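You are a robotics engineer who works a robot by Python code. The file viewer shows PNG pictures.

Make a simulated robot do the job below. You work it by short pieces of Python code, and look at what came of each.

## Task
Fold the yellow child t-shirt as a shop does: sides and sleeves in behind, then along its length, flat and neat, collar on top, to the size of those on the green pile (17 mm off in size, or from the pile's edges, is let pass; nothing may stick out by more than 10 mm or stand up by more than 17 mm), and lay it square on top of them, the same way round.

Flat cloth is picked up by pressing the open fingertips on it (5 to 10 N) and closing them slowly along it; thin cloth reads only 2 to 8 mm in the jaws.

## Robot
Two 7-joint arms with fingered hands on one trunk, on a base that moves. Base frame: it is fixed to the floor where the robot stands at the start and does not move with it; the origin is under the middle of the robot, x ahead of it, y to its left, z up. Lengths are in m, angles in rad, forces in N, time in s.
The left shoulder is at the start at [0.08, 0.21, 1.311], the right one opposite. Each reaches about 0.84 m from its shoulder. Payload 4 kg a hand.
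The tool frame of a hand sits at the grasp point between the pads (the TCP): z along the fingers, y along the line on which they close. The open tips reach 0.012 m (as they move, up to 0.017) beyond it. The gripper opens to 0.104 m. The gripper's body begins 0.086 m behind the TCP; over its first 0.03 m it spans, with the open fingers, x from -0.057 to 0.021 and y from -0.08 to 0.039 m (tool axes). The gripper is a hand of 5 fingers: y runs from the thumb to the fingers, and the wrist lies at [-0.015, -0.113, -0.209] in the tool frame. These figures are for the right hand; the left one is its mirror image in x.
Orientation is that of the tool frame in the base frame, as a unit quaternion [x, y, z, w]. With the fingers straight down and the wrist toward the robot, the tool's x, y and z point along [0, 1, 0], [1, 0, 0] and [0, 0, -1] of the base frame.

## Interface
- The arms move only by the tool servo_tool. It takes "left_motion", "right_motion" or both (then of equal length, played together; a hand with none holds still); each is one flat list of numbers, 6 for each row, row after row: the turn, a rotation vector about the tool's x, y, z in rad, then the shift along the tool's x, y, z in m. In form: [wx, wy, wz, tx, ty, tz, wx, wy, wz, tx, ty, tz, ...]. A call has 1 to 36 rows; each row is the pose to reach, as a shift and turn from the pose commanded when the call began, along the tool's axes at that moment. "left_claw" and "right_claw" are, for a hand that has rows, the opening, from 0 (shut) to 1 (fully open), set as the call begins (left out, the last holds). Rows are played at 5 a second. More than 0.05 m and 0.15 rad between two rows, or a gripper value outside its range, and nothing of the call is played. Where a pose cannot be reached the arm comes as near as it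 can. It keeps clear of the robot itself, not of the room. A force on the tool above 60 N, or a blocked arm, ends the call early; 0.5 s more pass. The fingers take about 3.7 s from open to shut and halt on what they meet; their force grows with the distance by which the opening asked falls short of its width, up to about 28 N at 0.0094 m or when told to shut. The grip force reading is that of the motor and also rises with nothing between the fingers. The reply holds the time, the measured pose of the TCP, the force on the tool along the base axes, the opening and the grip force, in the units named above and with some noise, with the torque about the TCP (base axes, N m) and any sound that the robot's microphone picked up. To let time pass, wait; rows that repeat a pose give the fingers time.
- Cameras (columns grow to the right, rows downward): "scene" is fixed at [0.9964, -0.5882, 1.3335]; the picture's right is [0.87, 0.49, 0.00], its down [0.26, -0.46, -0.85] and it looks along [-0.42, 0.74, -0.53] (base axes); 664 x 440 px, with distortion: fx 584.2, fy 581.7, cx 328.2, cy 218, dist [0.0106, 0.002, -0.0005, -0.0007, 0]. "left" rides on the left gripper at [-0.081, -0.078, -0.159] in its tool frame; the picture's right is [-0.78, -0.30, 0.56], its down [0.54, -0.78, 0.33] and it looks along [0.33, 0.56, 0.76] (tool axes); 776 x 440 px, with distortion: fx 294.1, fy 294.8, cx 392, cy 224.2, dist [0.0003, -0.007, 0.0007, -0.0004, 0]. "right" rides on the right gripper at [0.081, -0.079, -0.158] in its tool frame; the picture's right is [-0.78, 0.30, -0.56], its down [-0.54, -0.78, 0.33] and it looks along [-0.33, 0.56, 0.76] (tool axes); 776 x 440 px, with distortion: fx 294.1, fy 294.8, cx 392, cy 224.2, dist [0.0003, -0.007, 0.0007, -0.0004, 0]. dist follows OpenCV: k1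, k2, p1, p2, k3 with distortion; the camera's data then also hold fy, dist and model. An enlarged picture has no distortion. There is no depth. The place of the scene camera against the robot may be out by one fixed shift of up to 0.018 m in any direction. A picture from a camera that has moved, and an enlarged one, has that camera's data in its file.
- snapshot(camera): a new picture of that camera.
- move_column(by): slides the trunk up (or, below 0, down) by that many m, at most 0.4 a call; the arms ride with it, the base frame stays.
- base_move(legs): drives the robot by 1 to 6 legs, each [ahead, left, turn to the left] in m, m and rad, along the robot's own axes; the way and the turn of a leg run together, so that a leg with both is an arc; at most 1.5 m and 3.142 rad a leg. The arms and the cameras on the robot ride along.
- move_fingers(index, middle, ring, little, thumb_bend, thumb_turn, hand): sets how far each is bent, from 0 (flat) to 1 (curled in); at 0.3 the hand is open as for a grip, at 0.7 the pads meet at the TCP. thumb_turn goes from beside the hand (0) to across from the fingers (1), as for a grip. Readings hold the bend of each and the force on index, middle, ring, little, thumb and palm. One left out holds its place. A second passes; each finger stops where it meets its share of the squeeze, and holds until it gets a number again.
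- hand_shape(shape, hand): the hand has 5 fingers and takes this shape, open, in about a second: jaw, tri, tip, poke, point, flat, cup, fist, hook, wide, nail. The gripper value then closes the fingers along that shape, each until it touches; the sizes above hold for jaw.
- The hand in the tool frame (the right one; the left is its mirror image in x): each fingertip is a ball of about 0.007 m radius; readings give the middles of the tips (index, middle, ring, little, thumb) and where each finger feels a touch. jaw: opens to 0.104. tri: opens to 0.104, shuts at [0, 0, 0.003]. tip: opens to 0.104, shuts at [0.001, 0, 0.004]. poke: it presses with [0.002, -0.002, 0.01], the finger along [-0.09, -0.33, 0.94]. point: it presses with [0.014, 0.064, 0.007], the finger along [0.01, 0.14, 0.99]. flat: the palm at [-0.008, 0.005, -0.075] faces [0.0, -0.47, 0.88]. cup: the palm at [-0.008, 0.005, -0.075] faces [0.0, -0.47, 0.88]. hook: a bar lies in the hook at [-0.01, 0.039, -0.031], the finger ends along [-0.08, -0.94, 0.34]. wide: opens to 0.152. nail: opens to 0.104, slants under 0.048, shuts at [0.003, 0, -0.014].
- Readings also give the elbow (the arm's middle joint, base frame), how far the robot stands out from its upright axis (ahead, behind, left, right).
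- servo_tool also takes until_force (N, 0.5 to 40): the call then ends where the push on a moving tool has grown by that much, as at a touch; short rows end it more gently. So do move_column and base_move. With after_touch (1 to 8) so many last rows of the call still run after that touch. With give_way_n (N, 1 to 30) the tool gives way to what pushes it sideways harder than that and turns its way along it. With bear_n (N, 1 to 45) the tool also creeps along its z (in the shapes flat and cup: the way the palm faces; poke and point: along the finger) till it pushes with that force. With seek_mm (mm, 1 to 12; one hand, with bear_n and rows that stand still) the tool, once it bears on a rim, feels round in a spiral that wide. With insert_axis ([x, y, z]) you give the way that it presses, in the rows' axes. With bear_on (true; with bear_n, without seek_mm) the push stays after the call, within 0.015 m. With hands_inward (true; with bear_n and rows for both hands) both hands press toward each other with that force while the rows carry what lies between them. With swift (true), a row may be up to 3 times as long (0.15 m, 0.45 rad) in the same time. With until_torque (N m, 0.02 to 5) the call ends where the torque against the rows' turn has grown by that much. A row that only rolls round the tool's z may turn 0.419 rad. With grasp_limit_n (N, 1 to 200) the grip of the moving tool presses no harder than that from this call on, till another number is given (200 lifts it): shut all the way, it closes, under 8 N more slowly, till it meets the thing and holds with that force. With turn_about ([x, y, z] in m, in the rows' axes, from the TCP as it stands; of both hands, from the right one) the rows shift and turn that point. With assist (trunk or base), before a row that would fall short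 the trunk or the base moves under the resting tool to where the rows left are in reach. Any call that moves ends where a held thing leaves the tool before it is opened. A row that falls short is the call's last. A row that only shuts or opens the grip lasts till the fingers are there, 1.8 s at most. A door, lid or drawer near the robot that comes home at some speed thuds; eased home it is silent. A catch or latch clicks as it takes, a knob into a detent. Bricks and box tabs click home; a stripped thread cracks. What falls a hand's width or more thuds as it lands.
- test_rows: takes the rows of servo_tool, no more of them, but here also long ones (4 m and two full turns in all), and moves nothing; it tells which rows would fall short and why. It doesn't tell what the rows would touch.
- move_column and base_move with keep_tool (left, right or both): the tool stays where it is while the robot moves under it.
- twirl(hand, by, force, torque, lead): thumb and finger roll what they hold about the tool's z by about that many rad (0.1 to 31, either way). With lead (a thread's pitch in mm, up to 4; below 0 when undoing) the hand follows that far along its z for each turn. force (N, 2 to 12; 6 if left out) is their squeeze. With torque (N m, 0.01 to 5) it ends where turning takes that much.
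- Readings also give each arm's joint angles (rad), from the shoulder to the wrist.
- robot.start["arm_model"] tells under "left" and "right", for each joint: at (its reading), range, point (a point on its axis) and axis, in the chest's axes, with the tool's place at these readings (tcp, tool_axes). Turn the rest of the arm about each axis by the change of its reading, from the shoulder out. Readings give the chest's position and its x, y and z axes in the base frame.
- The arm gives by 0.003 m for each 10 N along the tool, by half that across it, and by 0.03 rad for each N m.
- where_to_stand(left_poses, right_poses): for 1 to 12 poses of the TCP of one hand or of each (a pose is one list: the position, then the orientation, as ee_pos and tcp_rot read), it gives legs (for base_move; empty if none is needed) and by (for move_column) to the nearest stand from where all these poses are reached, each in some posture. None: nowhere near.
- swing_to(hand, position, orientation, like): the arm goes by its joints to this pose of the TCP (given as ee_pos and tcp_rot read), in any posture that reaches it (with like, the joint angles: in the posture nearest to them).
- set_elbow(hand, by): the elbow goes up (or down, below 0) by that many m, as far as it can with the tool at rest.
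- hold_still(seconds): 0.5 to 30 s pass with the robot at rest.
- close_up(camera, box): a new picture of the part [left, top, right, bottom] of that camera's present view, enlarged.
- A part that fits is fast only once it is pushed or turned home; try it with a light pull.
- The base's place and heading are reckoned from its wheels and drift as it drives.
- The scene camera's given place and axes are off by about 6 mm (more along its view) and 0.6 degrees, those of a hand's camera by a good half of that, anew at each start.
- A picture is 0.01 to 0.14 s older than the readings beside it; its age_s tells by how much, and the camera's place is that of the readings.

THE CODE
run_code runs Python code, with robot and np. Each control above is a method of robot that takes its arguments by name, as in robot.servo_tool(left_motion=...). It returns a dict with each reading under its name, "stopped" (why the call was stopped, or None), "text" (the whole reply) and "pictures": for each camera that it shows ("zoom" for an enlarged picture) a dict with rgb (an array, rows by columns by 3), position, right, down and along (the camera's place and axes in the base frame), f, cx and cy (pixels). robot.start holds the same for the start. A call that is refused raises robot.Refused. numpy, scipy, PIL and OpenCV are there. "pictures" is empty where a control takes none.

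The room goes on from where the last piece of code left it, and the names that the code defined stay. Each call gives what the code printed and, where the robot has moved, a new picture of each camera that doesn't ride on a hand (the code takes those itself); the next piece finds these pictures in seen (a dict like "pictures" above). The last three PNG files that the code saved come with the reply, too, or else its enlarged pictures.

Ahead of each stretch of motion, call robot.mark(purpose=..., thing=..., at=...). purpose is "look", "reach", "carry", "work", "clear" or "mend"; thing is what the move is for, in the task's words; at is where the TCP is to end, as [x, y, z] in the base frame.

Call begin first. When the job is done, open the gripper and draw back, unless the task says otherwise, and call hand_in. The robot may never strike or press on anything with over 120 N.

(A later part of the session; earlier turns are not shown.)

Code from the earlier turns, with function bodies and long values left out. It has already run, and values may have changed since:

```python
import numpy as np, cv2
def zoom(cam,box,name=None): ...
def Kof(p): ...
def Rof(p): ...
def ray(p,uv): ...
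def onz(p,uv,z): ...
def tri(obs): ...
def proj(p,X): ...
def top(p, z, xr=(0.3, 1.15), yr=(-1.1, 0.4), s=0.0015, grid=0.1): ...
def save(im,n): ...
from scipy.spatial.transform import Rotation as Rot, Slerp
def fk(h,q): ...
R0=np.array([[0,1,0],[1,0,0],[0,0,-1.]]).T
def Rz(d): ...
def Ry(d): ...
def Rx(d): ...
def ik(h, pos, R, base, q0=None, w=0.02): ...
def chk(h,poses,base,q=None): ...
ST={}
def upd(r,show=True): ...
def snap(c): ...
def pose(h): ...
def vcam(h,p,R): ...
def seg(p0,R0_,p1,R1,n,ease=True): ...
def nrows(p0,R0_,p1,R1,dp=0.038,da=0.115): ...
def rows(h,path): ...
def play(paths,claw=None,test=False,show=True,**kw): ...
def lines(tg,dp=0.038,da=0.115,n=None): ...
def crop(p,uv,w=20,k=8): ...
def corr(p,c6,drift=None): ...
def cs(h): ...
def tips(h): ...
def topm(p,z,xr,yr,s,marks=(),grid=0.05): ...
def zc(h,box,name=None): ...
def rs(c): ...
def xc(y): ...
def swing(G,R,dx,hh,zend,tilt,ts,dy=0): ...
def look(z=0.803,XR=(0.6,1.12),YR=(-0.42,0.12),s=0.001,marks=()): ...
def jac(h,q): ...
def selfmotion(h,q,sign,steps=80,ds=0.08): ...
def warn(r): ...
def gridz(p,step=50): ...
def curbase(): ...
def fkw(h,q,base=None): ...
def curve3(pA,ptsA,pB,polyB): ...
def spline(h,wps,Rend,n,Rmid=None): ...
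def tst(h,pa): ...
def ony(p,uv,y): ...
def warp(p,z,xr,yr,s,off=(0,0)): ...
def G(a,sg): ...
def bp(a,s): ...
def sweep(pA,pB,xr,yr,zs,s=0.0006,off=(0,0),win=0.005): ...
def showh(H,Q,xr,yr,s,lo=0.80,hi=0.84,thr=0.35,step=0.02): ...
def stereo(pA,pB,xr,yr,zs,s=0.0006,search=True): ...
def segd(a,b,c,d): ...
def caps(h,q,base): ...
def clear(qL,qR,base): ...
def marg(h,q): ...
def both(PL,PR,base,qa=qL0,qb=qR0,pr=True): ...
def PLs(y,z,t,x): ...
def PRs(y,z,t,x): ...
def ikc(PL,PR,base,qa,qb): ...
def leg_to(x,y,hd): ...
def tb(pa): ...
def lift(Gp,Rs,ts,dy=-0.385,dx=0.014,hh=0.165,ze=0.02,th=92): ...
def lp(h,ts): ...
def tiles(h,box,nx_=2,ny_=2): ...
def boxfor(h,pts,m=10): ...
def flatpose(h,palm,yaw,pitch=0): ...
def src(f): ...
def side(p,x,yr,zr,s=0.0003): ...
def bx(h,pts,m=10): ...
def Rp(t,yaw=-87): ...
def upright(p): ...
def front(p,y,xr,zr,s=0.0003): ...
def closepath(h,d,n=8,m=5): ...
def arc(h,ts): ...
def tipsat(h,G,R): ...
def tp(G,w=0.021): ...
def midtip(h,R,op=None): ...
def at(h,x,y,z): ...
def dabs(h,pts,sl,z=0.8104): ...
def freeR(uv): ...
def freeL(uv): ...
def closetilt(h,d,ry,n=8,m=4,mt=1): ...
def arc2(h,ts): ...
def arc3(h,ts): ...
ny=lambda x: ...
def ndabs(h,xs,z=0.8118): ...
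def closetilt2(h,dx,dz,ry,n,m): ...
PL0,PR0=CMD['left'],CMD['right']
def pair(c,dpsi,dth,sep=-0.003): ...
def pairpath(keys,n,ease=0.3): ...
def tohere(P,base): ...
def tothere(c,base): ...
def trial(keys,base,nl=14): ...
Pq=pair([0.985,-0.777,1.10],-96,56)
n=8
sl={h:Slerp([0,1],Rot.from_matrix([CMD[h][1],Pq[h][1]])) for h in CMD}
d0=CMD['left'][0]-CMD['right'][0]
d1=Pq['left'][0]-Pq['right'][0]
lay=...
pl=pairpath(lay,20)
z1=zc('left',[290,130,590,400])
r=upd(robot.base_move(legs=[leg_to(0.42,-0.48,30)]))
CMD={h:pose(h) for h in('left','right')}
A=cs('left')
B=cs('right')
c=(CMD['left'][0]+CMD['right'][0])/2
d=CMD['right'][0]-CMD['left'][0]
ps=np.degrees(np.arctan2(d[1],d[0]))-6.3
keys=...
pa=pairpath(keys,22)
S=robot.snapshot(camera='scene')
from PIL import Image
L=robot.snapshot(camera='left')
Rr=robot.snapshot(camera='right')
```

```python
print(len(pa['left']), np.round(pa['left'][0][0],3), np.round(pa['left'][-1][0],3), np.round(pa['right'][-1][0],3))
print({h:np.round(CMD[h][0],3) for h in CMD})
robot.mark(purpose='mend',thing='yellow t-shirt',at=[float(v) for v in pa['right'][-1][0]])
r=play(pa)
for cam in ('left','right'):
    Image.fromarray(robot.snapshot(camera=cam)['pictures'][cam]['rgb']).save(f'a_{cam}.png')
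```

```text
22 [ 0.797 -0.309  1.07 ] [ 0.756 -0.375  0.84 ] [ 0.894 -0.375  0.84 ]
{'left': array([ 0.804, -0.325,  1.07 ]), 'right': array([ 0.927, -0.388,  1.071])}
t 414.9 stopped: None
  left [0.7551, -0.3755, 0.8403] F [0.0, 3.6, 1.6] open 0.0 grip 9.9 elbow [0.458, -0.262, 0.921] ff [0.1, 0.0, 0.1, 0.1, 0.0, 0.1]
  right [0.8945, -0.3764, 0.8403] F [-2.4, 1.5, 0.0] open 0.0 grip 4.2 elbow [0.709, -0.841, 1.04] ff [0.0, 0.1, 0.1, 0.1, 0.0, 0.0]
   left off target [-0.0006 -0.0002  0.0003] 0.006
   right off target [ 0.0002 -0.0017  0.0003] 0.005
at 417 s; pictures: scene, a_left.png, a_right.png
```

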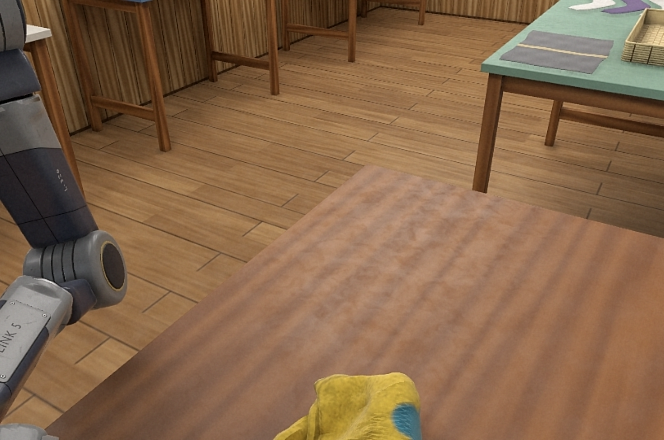

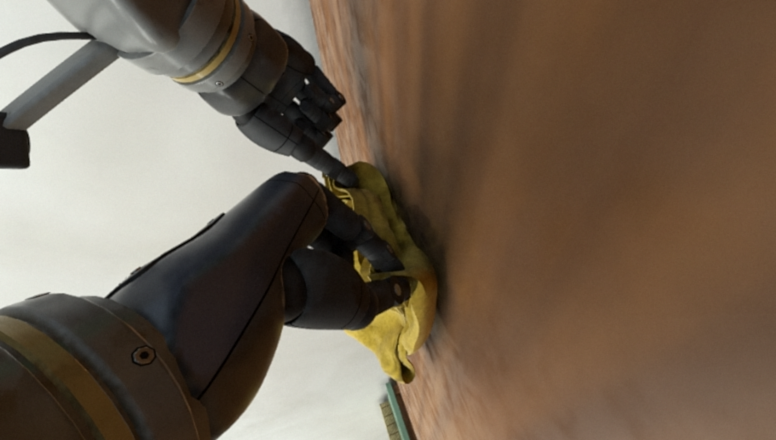

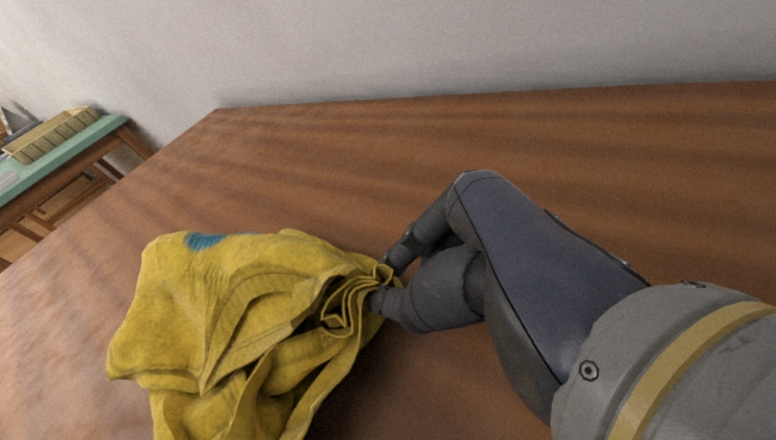

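```python
zr=zc('right',[80,200,460,440]); Image.fromarray(zr['rgb']).save('a1.png')
zs_=zc('scene',[240,340,460,440]); Image.fromarray(zs_['rgb']).save('a2.png')
zl=zc('left',[280,140,520,400]); Image.fromarray(zl['rgb']).save('a3.png')
print(zr['rgb'].shape,zs_['rgb'].shape,zl['rgb'].shape)
for h in CMD: print(h,np.round(CMD[h][0],3),'\n',np.round(CMD[h][1],2), np.round(tips(h),4))
```

```text
(443, 776, 3) (441, 664, 3) (443, 776, 3)
left [ 0.755 -0.376  0.84 ] 
 [[ 0.16  0.98  0.14]
 [ 0.57 -0.21  0.8 ]
 [ 0.81 -0.05 -0.59]] [[ 0.763  -0.3744  0.8351]
 [ 0.7455 -0.4161  0.8816]
 [ 0.7462 -0.4137  0.8998]
 [ 0.7467 -0.41    0.9124]
 [ 0.7493 -0.3727  0.8381]]
right [ 0.894 -0.376  0.84 ] 
 [[-0.11  0.98 -0.15]
 [ 0.56  0.19  0.81]
 [ 0.82  0.01 -0.57]] [[ 0.8977 -0.371   0.8401]
 [ 0.9012 -0.4272  0.8657]
 [ 0.9014 -0.4415  0.8558]
 [ 0.9026 -0.4534  0.8496]
 [ 0.8816 -0.3764  0.8366]]
at 423 s; pictures: a1.png, a2.png, a3.png
```

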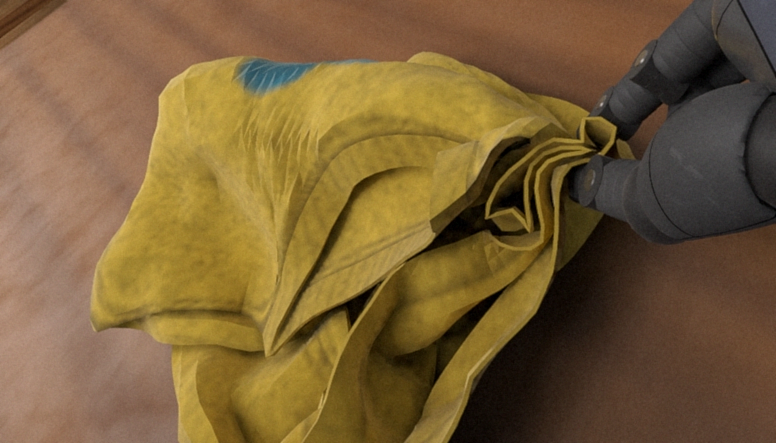

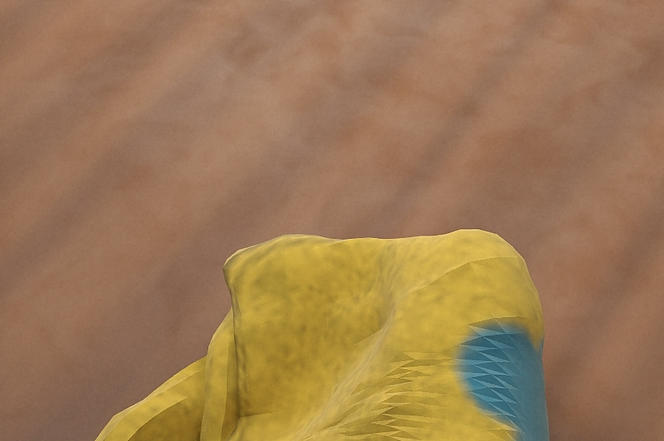

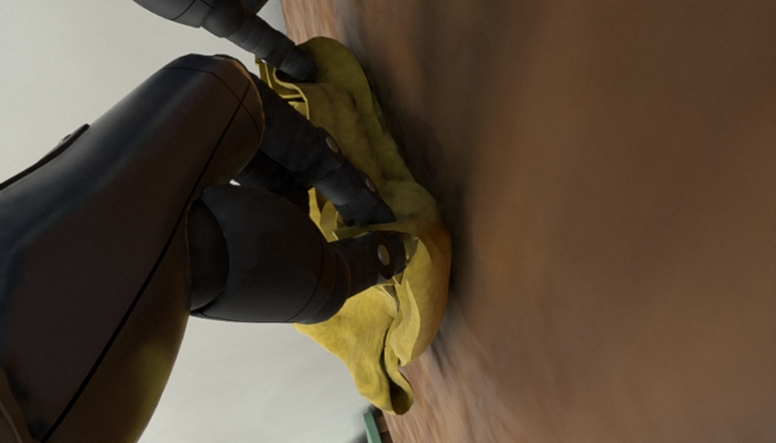

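```python
print(np.round(PL0[1],2),np.round(PL0[0],3)); print(np.round(PR0[1],2),np.round(PR0[0],3))
p,R=CMD['left']
Rv=Rx(10)@R0
pa1={'left':[(p+np.array([0,0,-0.006]),R),(p+np.array([-0.002,-0.002,-0.008]),R),(p+np.array([-0.004,-0.004,-0.008]),R),(p+np.array([-0.006,-0.012,-0.004]),R),(p+np.array([-0.008,-0.028,0.008]),R)]}
play(pa1,test=True)
sv=CMD['left']; CMD['left']=pa1['left'][-1]
w=spline('left',[[0.735,-0.405,0.885],[0.705,-0.36,0.945],[0.69,-0.30,0.96]],Rv,9)
CMD['left']=sv
pa={'left':pa1['left']+w}
play(pa,test=True)
```

```text
[[ 0.08  0.98  0.2 ]
 [ 0.8   0.06 -0.6 ]
 [-0.6   0.2  -0.77]] [0.746 0.02  0.845]
[[-0.2   0.98 -0.08]
 [ 0.79  0.11 -0.61]
 [-0.58 -0.18 -0.79]] [0.886 0.036 0.846]
every row is in reach
left fingertips at the last pose, as now bent (base frame): [[0.756, -0.403, 0.843], [0.739, -0.445, 0.891], [0.739, -0.441, 0.908], [0.739, -0.438, 0.92], [0.742, -0.401, 0.846]]
every row is in reach
left fingertips at the last pose, as now bent (base frame): [[0.698, -0.302, 0.955], [0.687, -0.302, 1.02], [0.686, -0.287, 1.029], [0.684, -0.276, 1.036], [0.684, -0.301, 0.957]]
at 428 s; pictures: scene
```

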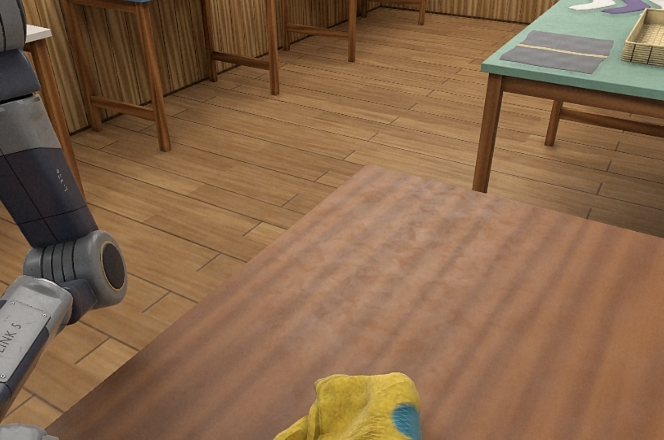

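```python
robot.mark(purpose='mend',thing='yellow t-shirt',at=[0.69,-0.30,0.96])
r=play(pa,claw={'left':0.3})
SA=cs('left'); save(SA['rgb'],'a1.png')
SR=cs('right'); save(SR['rgb'],'a2.png')
save(top(SA,0.825,(0.66,1.0),(-0.46,-0.10),0.0005,0.05),'a3.png')
```

```text
t 431.5 stopped: None
  left [0.6903, -0.3, 0.9601] F [0.7, -0.9, 2.4] open 0.0312 grip 0.1 elbow [0.43, -0.251, 0.915] ff [0.0, 0.0, 0.1, 0.0, 0.1, 0.0]
  right [0.8945, -0.3766, 0.8403] F [-2.2, 0.5, 0.5] open 0.0 grip 4.5 elbow [0.709, -0.841, 1.04] ff [0.1, 0.1, 0.0, 0.0, 0.0, 0.0]
   left off target [0.0003 0.     0.0001] 0.004
at 431 s; pictures: scene, a1.png, a2.png, a3.png
```

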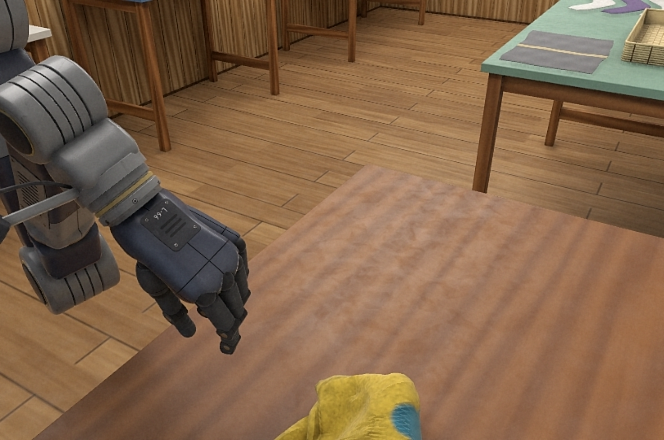

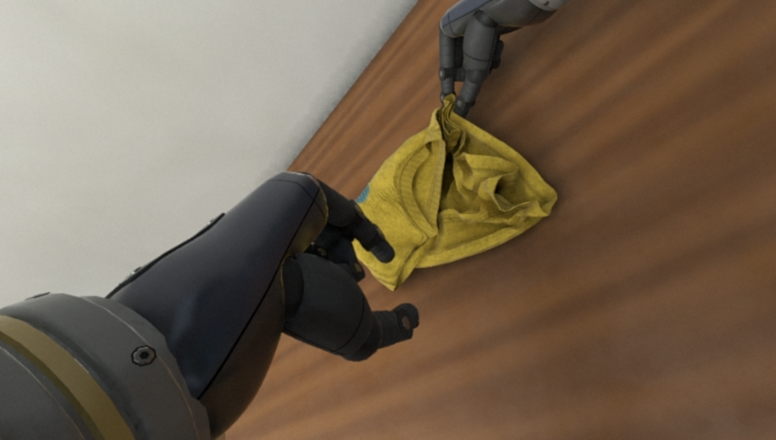

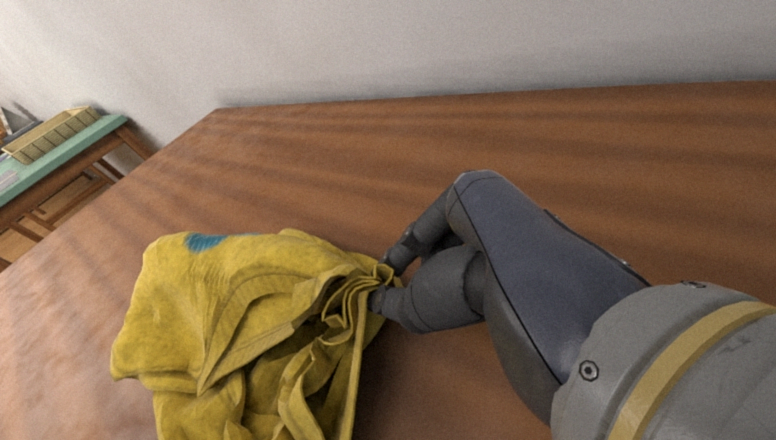

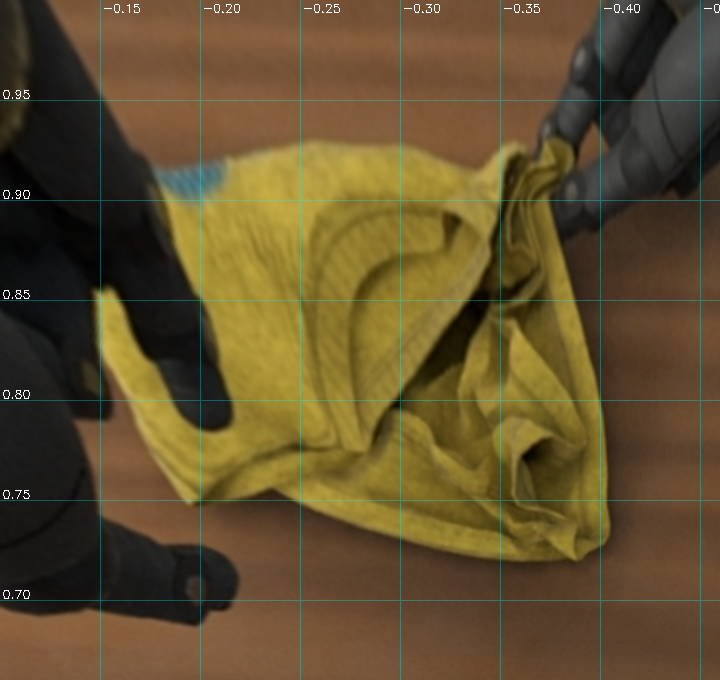

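```python
ZA=zc('left',[330,80,590,300]); save(ZA['rgb'],'a1.png')
ZR=zc('right',[90,210,430,440]); save(ZR['rgb'],'a2.png')
ZS=zc('scene',[240,350,460,440])
save(top(ZA,0.825,(0.70,0.96),(-0.43,-0.12),0.0004,0.05),'a3.png')
```

```text
at 431 s; pictures: a1.png, a2.png, a3.png
```

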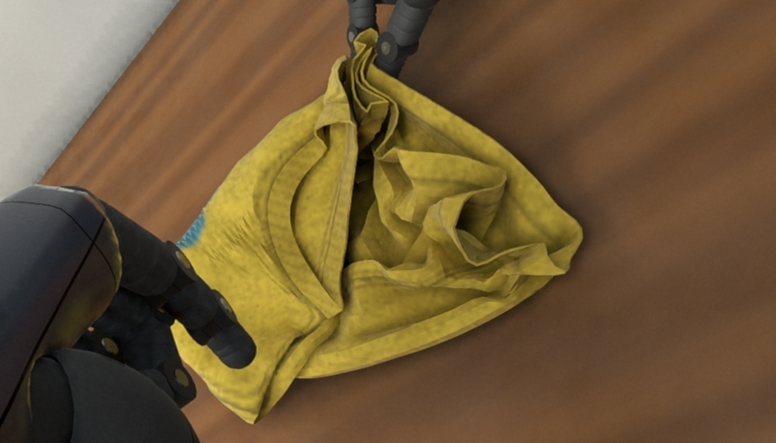

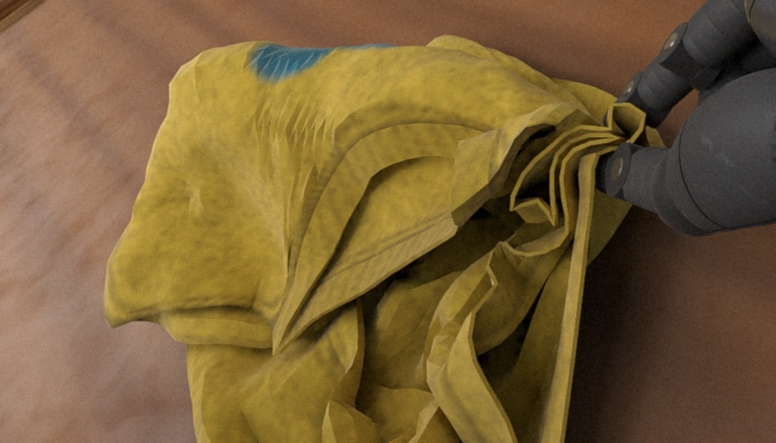

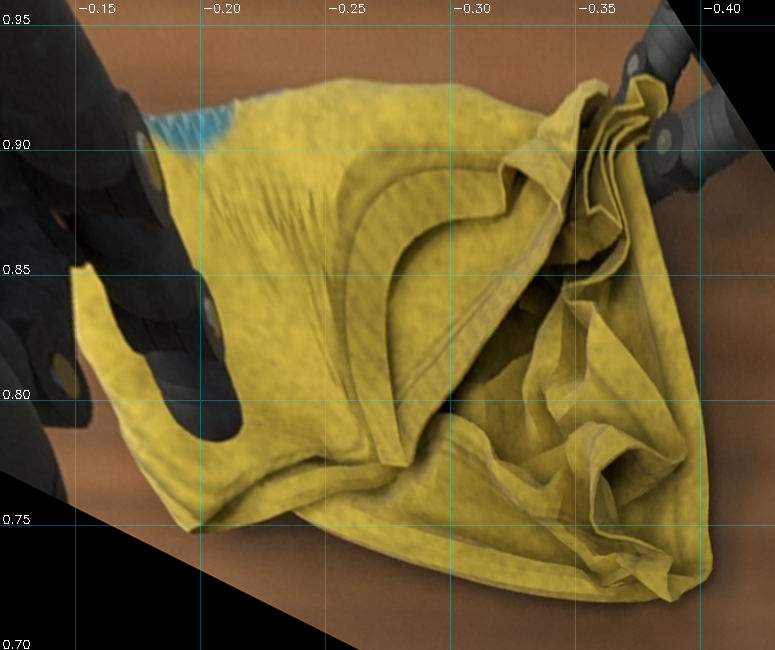

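```python
save(ZS['rgb'],'a1.png')
for n,o in {'near collar tip':[(ZA,(335,317)),(ZR,(277,350))],'corner':[(ZA,(255,422)),(ZR,(110,325))],'far collar':[(ZA,(340,57)),(ZR,(545,105))],'collar kink':[(ZA,(316,127)),(ZR,(458,143))],'pinch loop':[(ZA,(370,30)),(ZR,(622,103))],'mid':[(ZA,(374,155)),(ZR,(500,243))]}.items():
    print(n,[np.round(k,3) for k in tri(o)])
z2=zc('right',[290,230,410,340]); save(z2['rgb'],'a2.png')
z3=zc('left',[405,85,495,175]); save(z3['rgb'],'a3.png')
```

```text
near collar tip [array([ 0.776, -0.274,  0.818]), array([0.001, 0.001])]
corner [array([ 0.746, -0.199,  0.829]), array([0.001, 0.001])]
far collar [array([ 0.879, -0.367,  0.869]), array([0.002, 0.002])]
collar kink [array([ 0.861, -0.333,  0.859]), array([0.001, 0.001])]
pinch loop [array([ 0.891, -0.385,  0.858]), array([0.004, 0.004])]
mid [array([ 0.843, -0.345,  0.827]), array([0., 0.])]
at 431 s; pictures: a1.png, a2.png, a3.png
```

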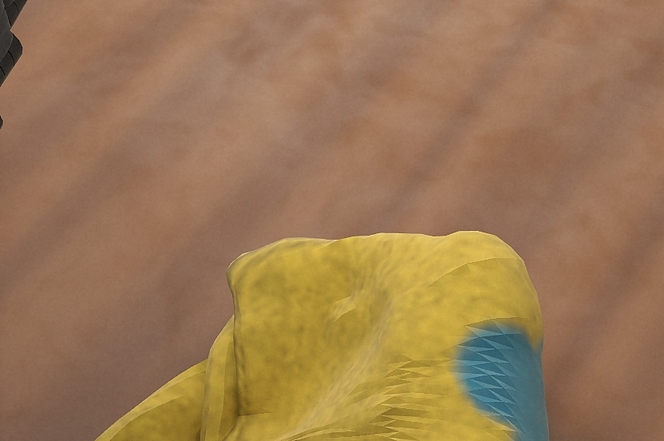

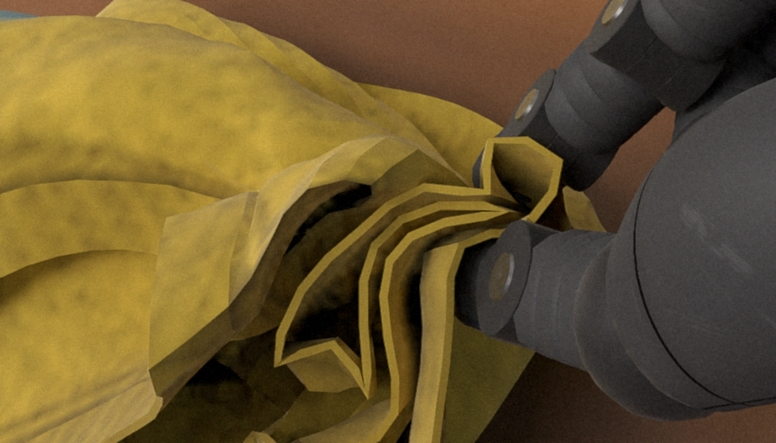

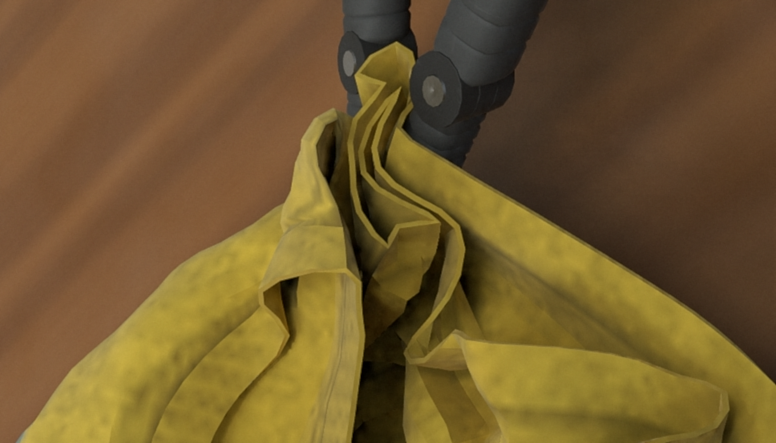

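```python
p,R=CMD['right']
Rr1=Rx(35)@R0
pa1=[(p+np.array([0,0,-0.004]),R),(p+np.array([0.001,0,-0.007]),R),(p+np.array([0.002,-0.002,-0.008]),R),(p+np.array([0.003,-0.006,-0.006]),R),(p+np.array([0.004,-0.02,0.004]),R)]
sv=CMD['right']; CMD['right']=pa1[-1]
w=spline('right',[[0.90,-0.415,0.865],[0.90,-0.425,0.905]],Rr1,4)
CMD['right']=sv
pa={'right':pa1+w}
print(tb(pa))
robot.mark(purpose='mend',thing='yellow t-shirt',at=[0.90,-0.425,0.905])
r=play(pa,claw={'right':0.35})
ZA=zc('left',[330,80,590,300]); save(ZA['rgb'],'a1.png')
SR=cs('right'); save(SR['rgb'],'a2.png')
save(top(ZA,0.825,(0.70,0.96),(-0.43,-0.12),0.0004,0.05),'a3.png')
```

```text
every row is in reach
right fingertips at the last pose, as now bent (base frame): [[0.904, -0.421, 0.902], [0.898, -0.464, 0.947], [0.895, -0.481, 0.942], [0.894, -0.494, 0.94], [0.887, -0.424, 0.9]]
t 433.7 stopped: None
  left [0.6906, -0.2998, 0.9597] F [0.1, -1.0, 2.3] open 0.0312 grip 0.1 elbow [0.431, -0.251, 0.915] ff [0.0, 0.1, 0.0, 0.1, 0.1, 0.0]
  right [0.9001, -0.4251, 0.905] F [-0.8, 0.4, -0.1] open 0.0363 grip 0.1 elbow [0.773, -0.852, 1.135] ff [0.1, 0.0, 0.1, 0.1, 0.0, 0.1]
   right off target [ 0.0001 -0.0001  0.    ] 0.006
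at 434 s; pictures: scene, a1.png, a2.png, a3.png
```

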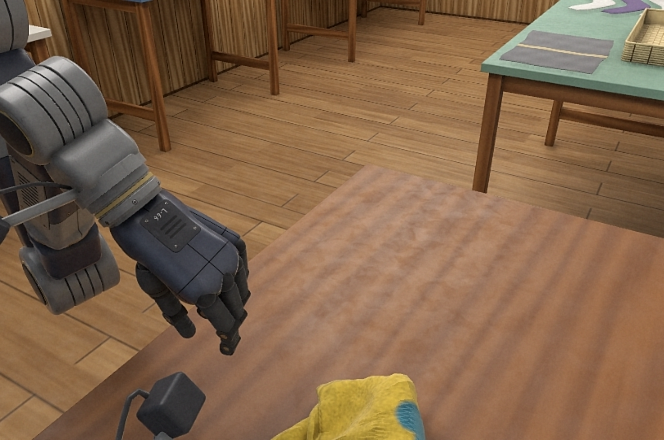

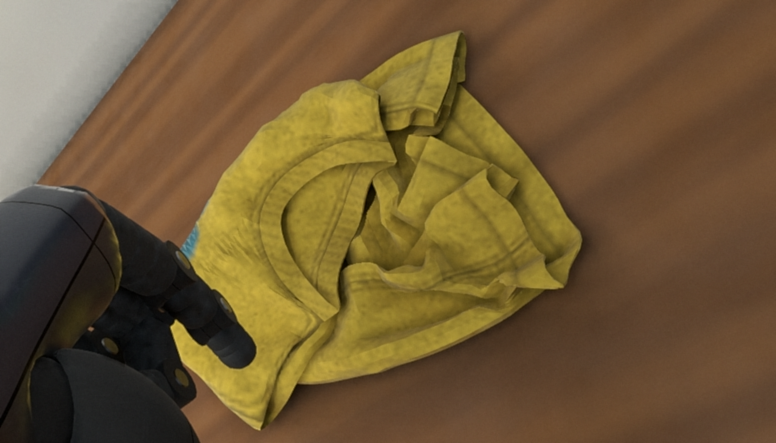

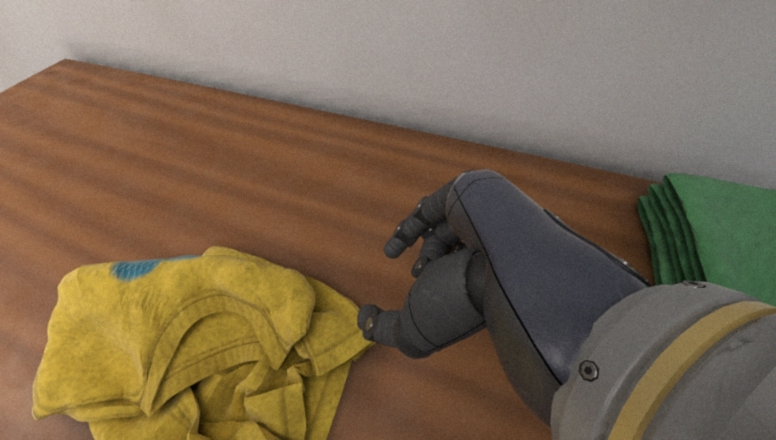

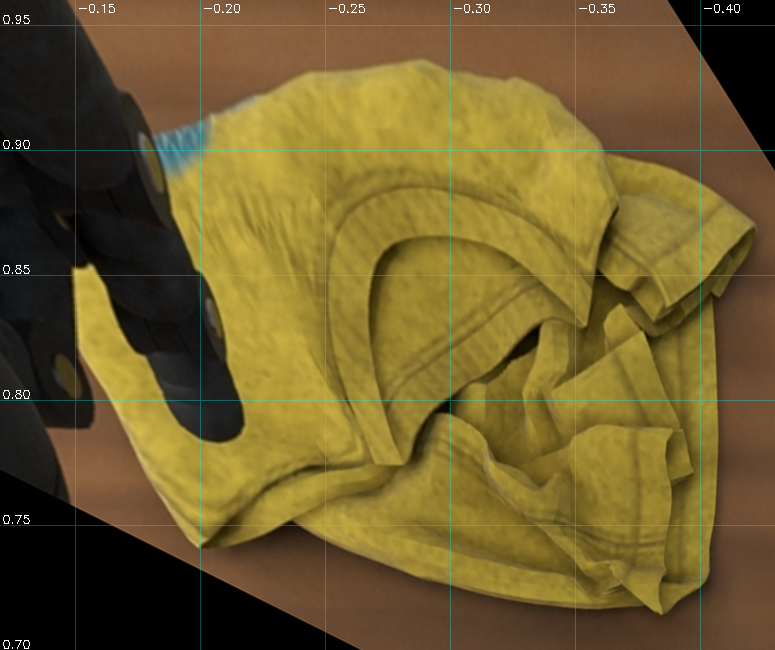

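```python
ZR=zc('right',[20,220,400,440]); save(ZR['rgb'],'a1.png')
ZR2=zc('right',[200,240,380,400]); save(ZR2['rgb'],'a2.png')
ZA2=zc('left',[400,95,500,165]); save(ZA2['rgb'],'a3.png')
```

```text
at 434 s; pictures: a1.png, a2.png, a3.png
```

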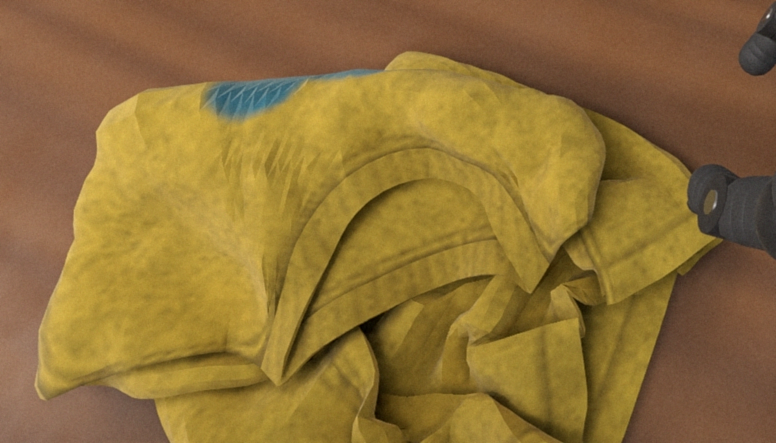

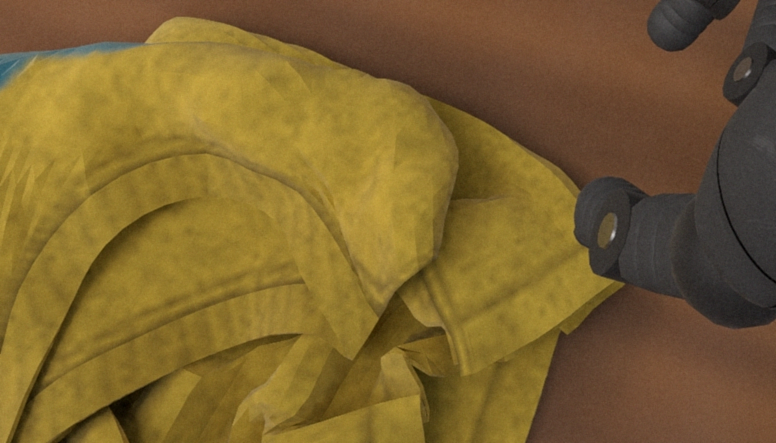

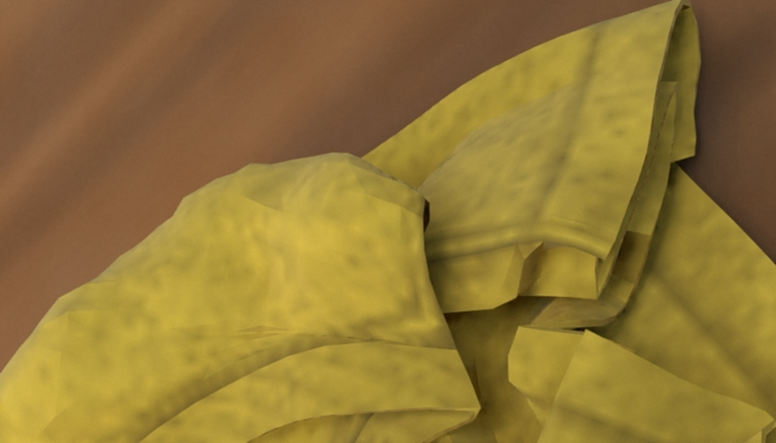

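```python
ZS=zc('scene',[240,350,460,440])
for n,o in {'far collar tip':[(ZA2,(480,410)),(ZR2,(351,358))],'collar base':[(ZA2,(457,349)),(ZR2,(378,316))],'shoulder pt':[(ZA2,(428,205)),(ZR2,(437,255))],'hem seam':[(ZA2,(598,297)),(ZR2,(463,375))],'near tip':[(ZA,(325,321)),(ZR,(279,385))],'corner':[(ZA,(260,430)),(ZR,(42,398))],'kink':[(ZA,(303,340)),(ZR,(210,355))]}.items():
    print(n,[np.round(k,3) for k in tri(o)])
xr=(0.72,0.95); yr=(-0.43,-0.14)
H,Q,C=stereo(ZA,ZR,xr,yr,np.arange(0.80,0.88,0.001))
save(showh(H,Q,xr,yr,0.0006,hi=0.87),'a1.png')
save(np.hstack([top(ZA,0.835,xr,yr,0.0006,0.02),top(ZR,0.835,xr,yr,0.0006,0.02)]),'a2.png')
save(ZS['rgb'],'a3.png')
```

```text
far collar tip [array([ 0.834, -0.353,  0.819]), array([0., 0.])]
collar base [array([ 0.846, -0.356,  0.822]), array([0., 0.])]
shoulder pt [array([ 0.865, -0.369,  0.836]), array([0., 0.])]
hem seam [array([ 0.841, -0.382,  0.812]), array([0.002, 0.002])]
near tip [array([ 0.776, -0.272,  0.818]), array([0.005, 0.005])]
corner [array([ 0.745, -0.193,  0.817]), array([0., 0.])]
kink [array([ 0.776, -0.248,  0.821]), array([0.001, 0.001])]
offset 0.001 [0.069 0.071 0.075 0.081 0.1   0.122 0.125 0.107 0.091 0.083 0.078] dv 0.832480712081741
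at 434 s; pictures: a1.png, a2.png, a3.png
```

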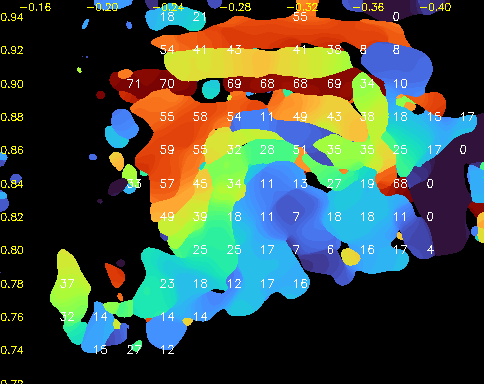

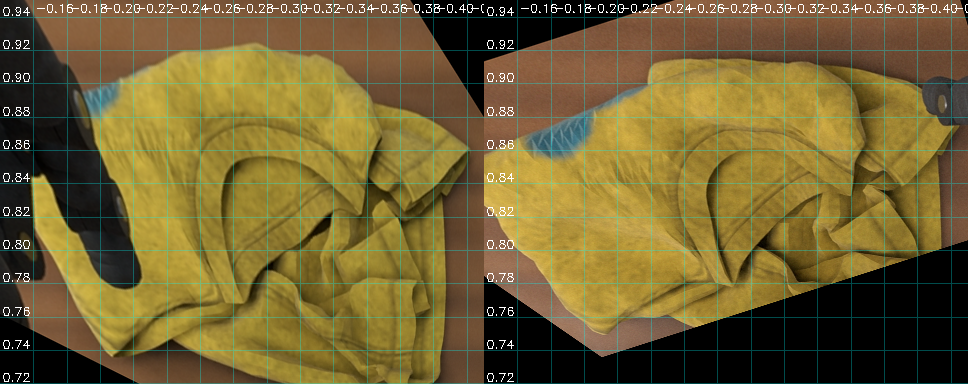

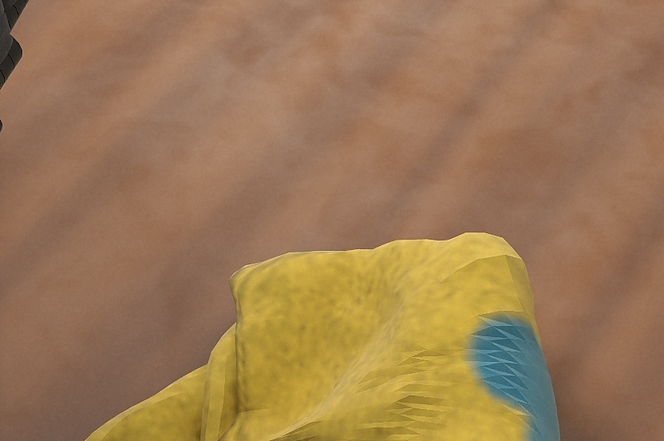

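```python
print(ST['right_fingertips'], ST['left_fingertips'])
print([k for k in ST.keys()])
RF=Rz(-14)@Rx(32)@R0
RN=Rz(-52)@Rx(20)@R0
GF=np.array([0.880,-0.348,0.834]); GN=np.array([0.763,-0.187,0.815])
pa={'left':spline('left',[[0.705,-0.26,0.92],GN-RN[:,2]*0.055],RN,9),'right':spline('right',[[0.888,-0.40,0.885],GF-RF[:,2]*0.04],RF,9)}
print(tb(pa))
b=curbase(); print(b)
qa=np.array(ST['left_joints']) if 'left_joints' in ST else None
print(qa)
```

```text
[[0.0, 0.0245, 0.0038], [-0.0085, -0.0041, -0.0472], [-0.025, -0.0081, -0.0554], [-0.0366, -0.0086, -0.0621], [-0.0002, -0.026, 0.0038]] [[-0.0005, 0.023, 0.0043], [0.0072, -0.005, -0.0481], [0.0247, -0.007, -0.055], [0.0365, -0.0076, -0.0626], [0.0001, -0.0237, 0.0039]]
['stopped', 'time', 'left_ee_pos', 'left_tcp_rot', 'left_force', 'left_torque', 'left_opening', 'left_grip_force', 'left_shape', 'left_bend', 'left_finger forces', 'left_fingertips', 'left_joint angles', 'left_elbow', 'right_ee_pos', 'right_tcp_rot', 'right_force', 'right_torque', 'right_opening', 'right_grip_force', 'right_shape', 'right_bend', 'right_finger forces', 'right_fingertips', 'right_joint angles', 'right_elbow', 'trunk travel left (down, up)', 'robot x, y, heading', 'stands out', 'chest position', 'chest axes', 'taken', "left joints allow a turn about the tool's z of", "right joints allow a turn about the tool's z of", 'left_mean force', 'right_mean force', 'left hand out of reach, approached as far as the arm can', 'stopped in row 4 (left hand)', 'left_touch', 'right_touch', 'stopped in row 3 (left hand)', 'right hand out of reach, approached as far as the arm can']
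every row is in reach
left fingertips at the last pose, as now bent (base frame): [[0.763, -0.217, 0.862], [0.738, -0.202, 0.914], [0.747, -0.191, 0.926], [0.754, -0.185, 0.937], [0.734, -0.18, 0.863]]
right fingertips at the last pose, as now bent (base frame): [[0.9, -0.372, 0.864], [0.863, -0.399, 0.902], [0.856, -0.415, 0.901], [0.851, -0.427, 0.901], [0.85, -0.36, 0.864]]
(0.4178, -0.4819, np.float64(30.939720937064457), 1.2106)
None
at 434 s; pictures: scene
```

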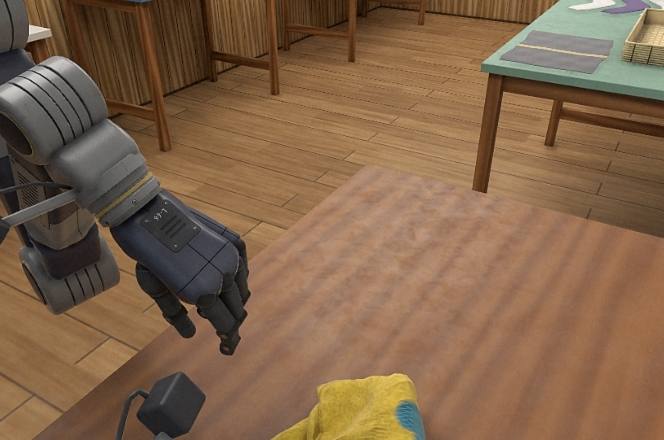

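```python
robot.mark(purpose='mend',thing='yellow t-shirt shoulders',at=[float(v) for v in GF])
r=play(pa,claw={'left':0.38,'right':0.44})
ZL=zc('left',[300,140,560,400]); ZR=zc('right',[200,200,460,420])
save(ZL['rgb'],'a1.png'); save(ZR['rgb'],'a2.png')
ZS=zc('scene',[240,330,460,440]); save(ZS['rgb'],'a3.png')
print(np.round(tipsat('left',GN,RN),3),np.round(tipsat('right',GF,RF),3))
```

```text
t 437.0 stopped: None
  left [0.7474, -0.1992, 0.8656] F [-1.0, -1.3, 1.6] open 0.0378 grip 0.1 elbow [0.396, -0.251, 0.912] ff [0.1, 0.1, 0.0, 0.1, 0.0, 0.0]
  right [0.8746, -0.3687, 0.8673] F [0.6, -1.0, 2.0] open 0.0456 grip 0.0 elbow [0.798, -0.754, 1.034] ff [0.0, 0.1, 0.1, 0.0, 0.0, 0.0]
   left off target [-0.0008 -0.0006 -0.0011] 0.009
   right off target [-0.0003 -0.0001 -0.0006] 0.008
[[ 0.781 -0.208  0.811]
 [ 0.746 -0.164  0.812]] [[ 0.91  -0.354  0.83 ]
 [ 0.851 -0.338  0.831]]
at 437 s; pictures: scene, a1.png, a2.png, a3.png
```

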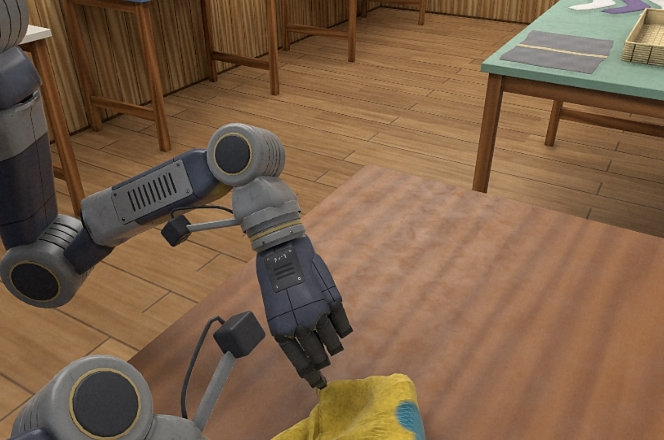

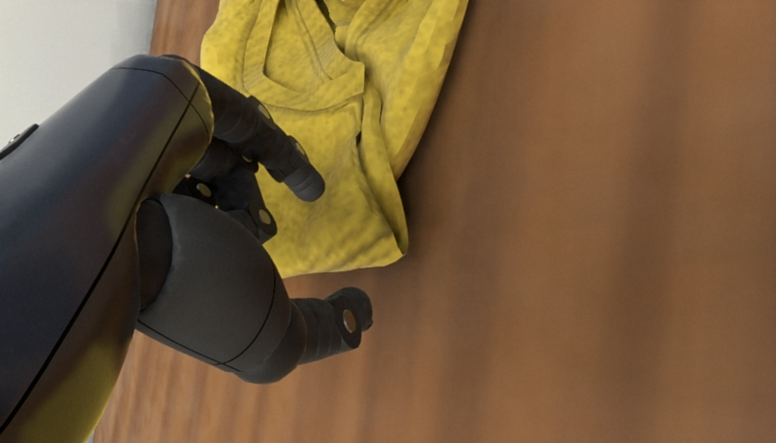

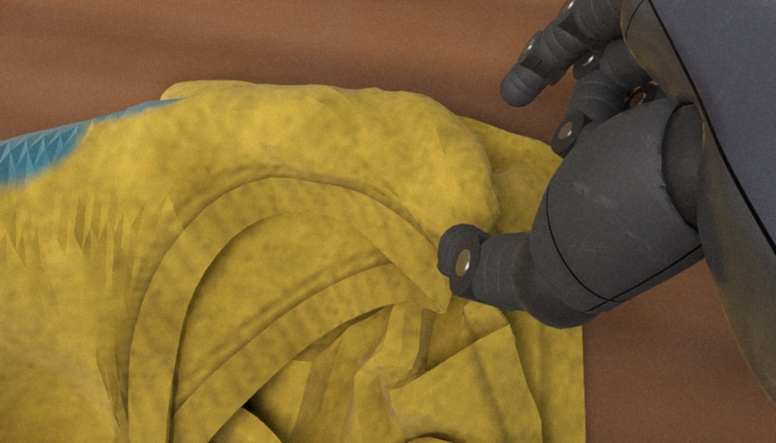

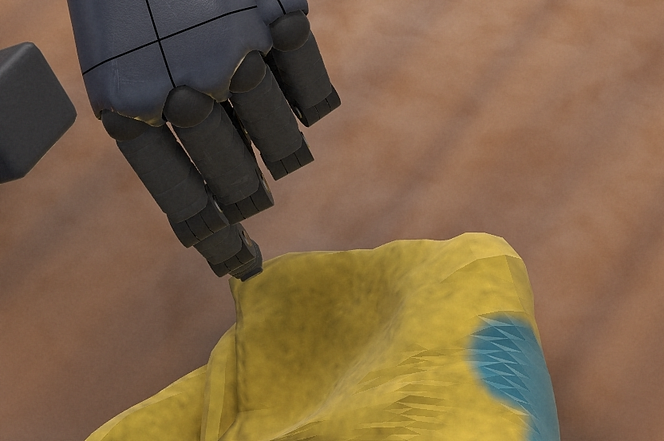

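```python
def mk(p,pts,r=0.007,col=(255,0,0)):
    im=np.ascontiguousarray(p['rgb']).copy()
    for q in pts:
        uv=proj(p,np.array([q]))[0]; d=np.linalg.norm(np.array(q)-p['position']); cv2.circle(im,(int(uv[0]),int(uv[1])),max(2,int(p['f']*r/d)),col,1)
    return im
print(tri([(ZL,(403,257)),(ZS,(231,278))]))
# fold edge by silhouettes: intersect left rays with scene edge
eL=[(380,266),(340,271),(300,276),(283,278)]
eS=np.array([(231,278),(250,262),(295,253),(345,252),(375,248),(405,240),(450,238),(470,233)],float)
eSd=np.vstack([np.linspace(eS[i],eS[i+1],20) for i in range(len(eS)-1)])
for u in eL:
    c=[tri([(ZL,u),(ZS,tuple(s))]) for s in eSd]; k=int(np.argmin([x[1][0] for x in c])); print(u,np.round(c[k][0],3),c[k][1],eSd[k])
save(mk(ZL,tipsat('left',GN,RN)),'a1.png'); save(mk(ZR,tipsat('right',GF,RF)),'a2.png')
save(cs('left')['rgb'],'a3.png')
```

```text
(array([ 0.7461, -0.1914,  0.8141]), [0.0015, 0.0015])
(380, 266) [ 0.754 -0.185  0.821] [0.0002, 0.0002] [259.4737 260.1053]
(340, 271) [ 0.772 -0.179  0.829] [0.0, 0.0] [308.1579 252.7368]
(300, 276) [ 0.793 -0.173  0.836] [0.0001, 0.0001] [365.5263 249.2632]
(283, 278) [ 0.801 -0.17   0.84 ] [0.0, 0.0] [389.2105 244.2105]
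at 437 s; pictures: a1.png, a2.png, a3.png
```

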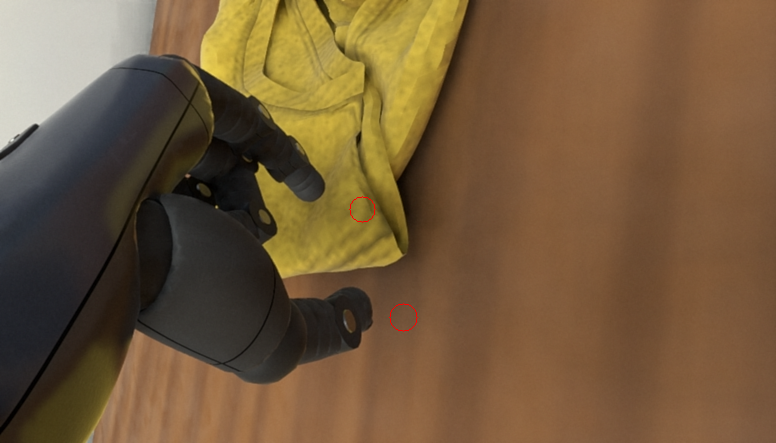

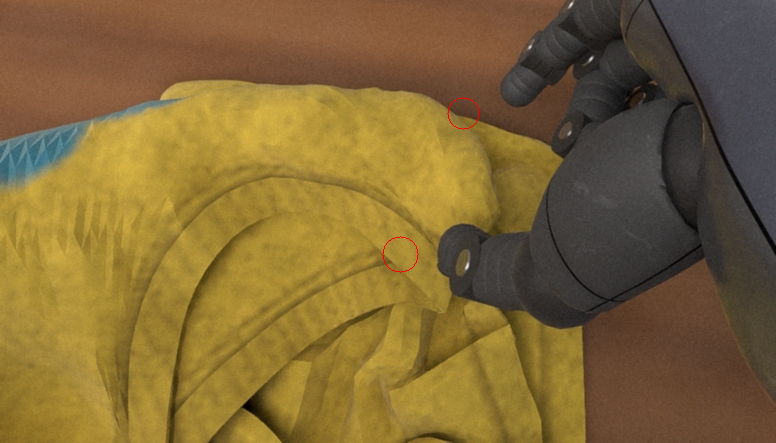

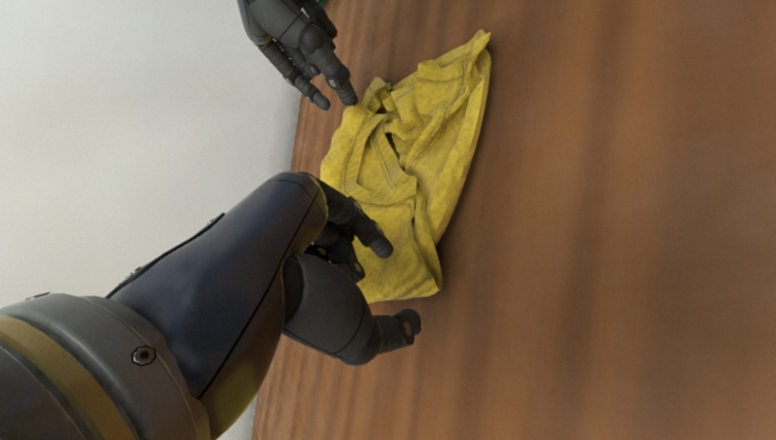

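```python
RN=Rz(-60)@Ry(-8)@Rx(20)@R0
GN=np.array([0.770,-0.186,0.8195]); GF=np.array([0.880,-0.349,0.833])
print(np.round(tipsat('left',GN,RN),3),np.round(tipsat('right',GF,RF),3))
pa=lines({'left':(GN,RN),'right':(GF,RF)},n=4)
r=play(pa)
pa={'left':closepath('left',[0,0,0.0],n=9),'right':closepath('right',[0,0,0.0],n=9)}
r=play(pa,claw={'left':0.008,'right':0.008},grasp_limit_n=10)
def gap(h):
    t=np.array(ST[h+'_fingertips']); return round(float(np.linalg.norm(t[0]-t[4])),4)
print(gap('left'),gap('right'))
ZL=zc('left',[300,140,560,400]); ZR=zc('right',[200,200,460,420])
save(ZL['rgb'],'a1.png'); save(ZR['rgb'],'a2.png')
```

```text
[[ 0.785 -0.209  0.819]
 [ 0.757 -0.161  0.812]] [[ 0.91  -0.355  0.829]
 [ 0.851 -0.339  0.83 ]]
t 438.3 stopped: None
  left [0.7701, -0.1854, 0.8201] F [-1.3, -1.2, 2.6] open 0.0378 grip 0.1 elbow [0.406, -0.245, 0.913] ff [0.0, 0.0, 0.0, 0.1, 0.1, 0.1]
  right [0.8802, -0.3481, 0.8336] F [-0.1, -0.8, 1.9] open 0.0456 grip 0.1 elbow [0.793, -0.737, 1.018] ff [0.1, 0.0, 0.0, 0.0, 0.1, 0.0]
   left off target [0.0001 0.0006 0.0006] 0.009
   right off target [0.0002 0.0009 0.0006] 0.006
t 442.1 stopped: None
  left [0.7701, -0.1856, 0.8202] F [-1.1, -1.2, 2.6] open 0.0 grip 9.9 elbow [0.406, -0.245, 0.913] ff [0.1, 0.0, 0.0, 0.0, 0.0, 0.0]
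  right [0.8805, -0.3482, 0.8336] F [-0.4, -0.7, 1.9] open 0.0 grip 9.8 elbow [0.793, -0.737, 1.018] ff [0.0, 0.0, 0.0, 0.1, 0.1, 0.0]
   left off target [ 0.     -0.0002  0.0001] 0.002
   right off target [ 0.0003 -0.0001  0.    ] 0.002
0.0109 0.0163
at 442 s; pictures: scene, a1.png, a2.png
```

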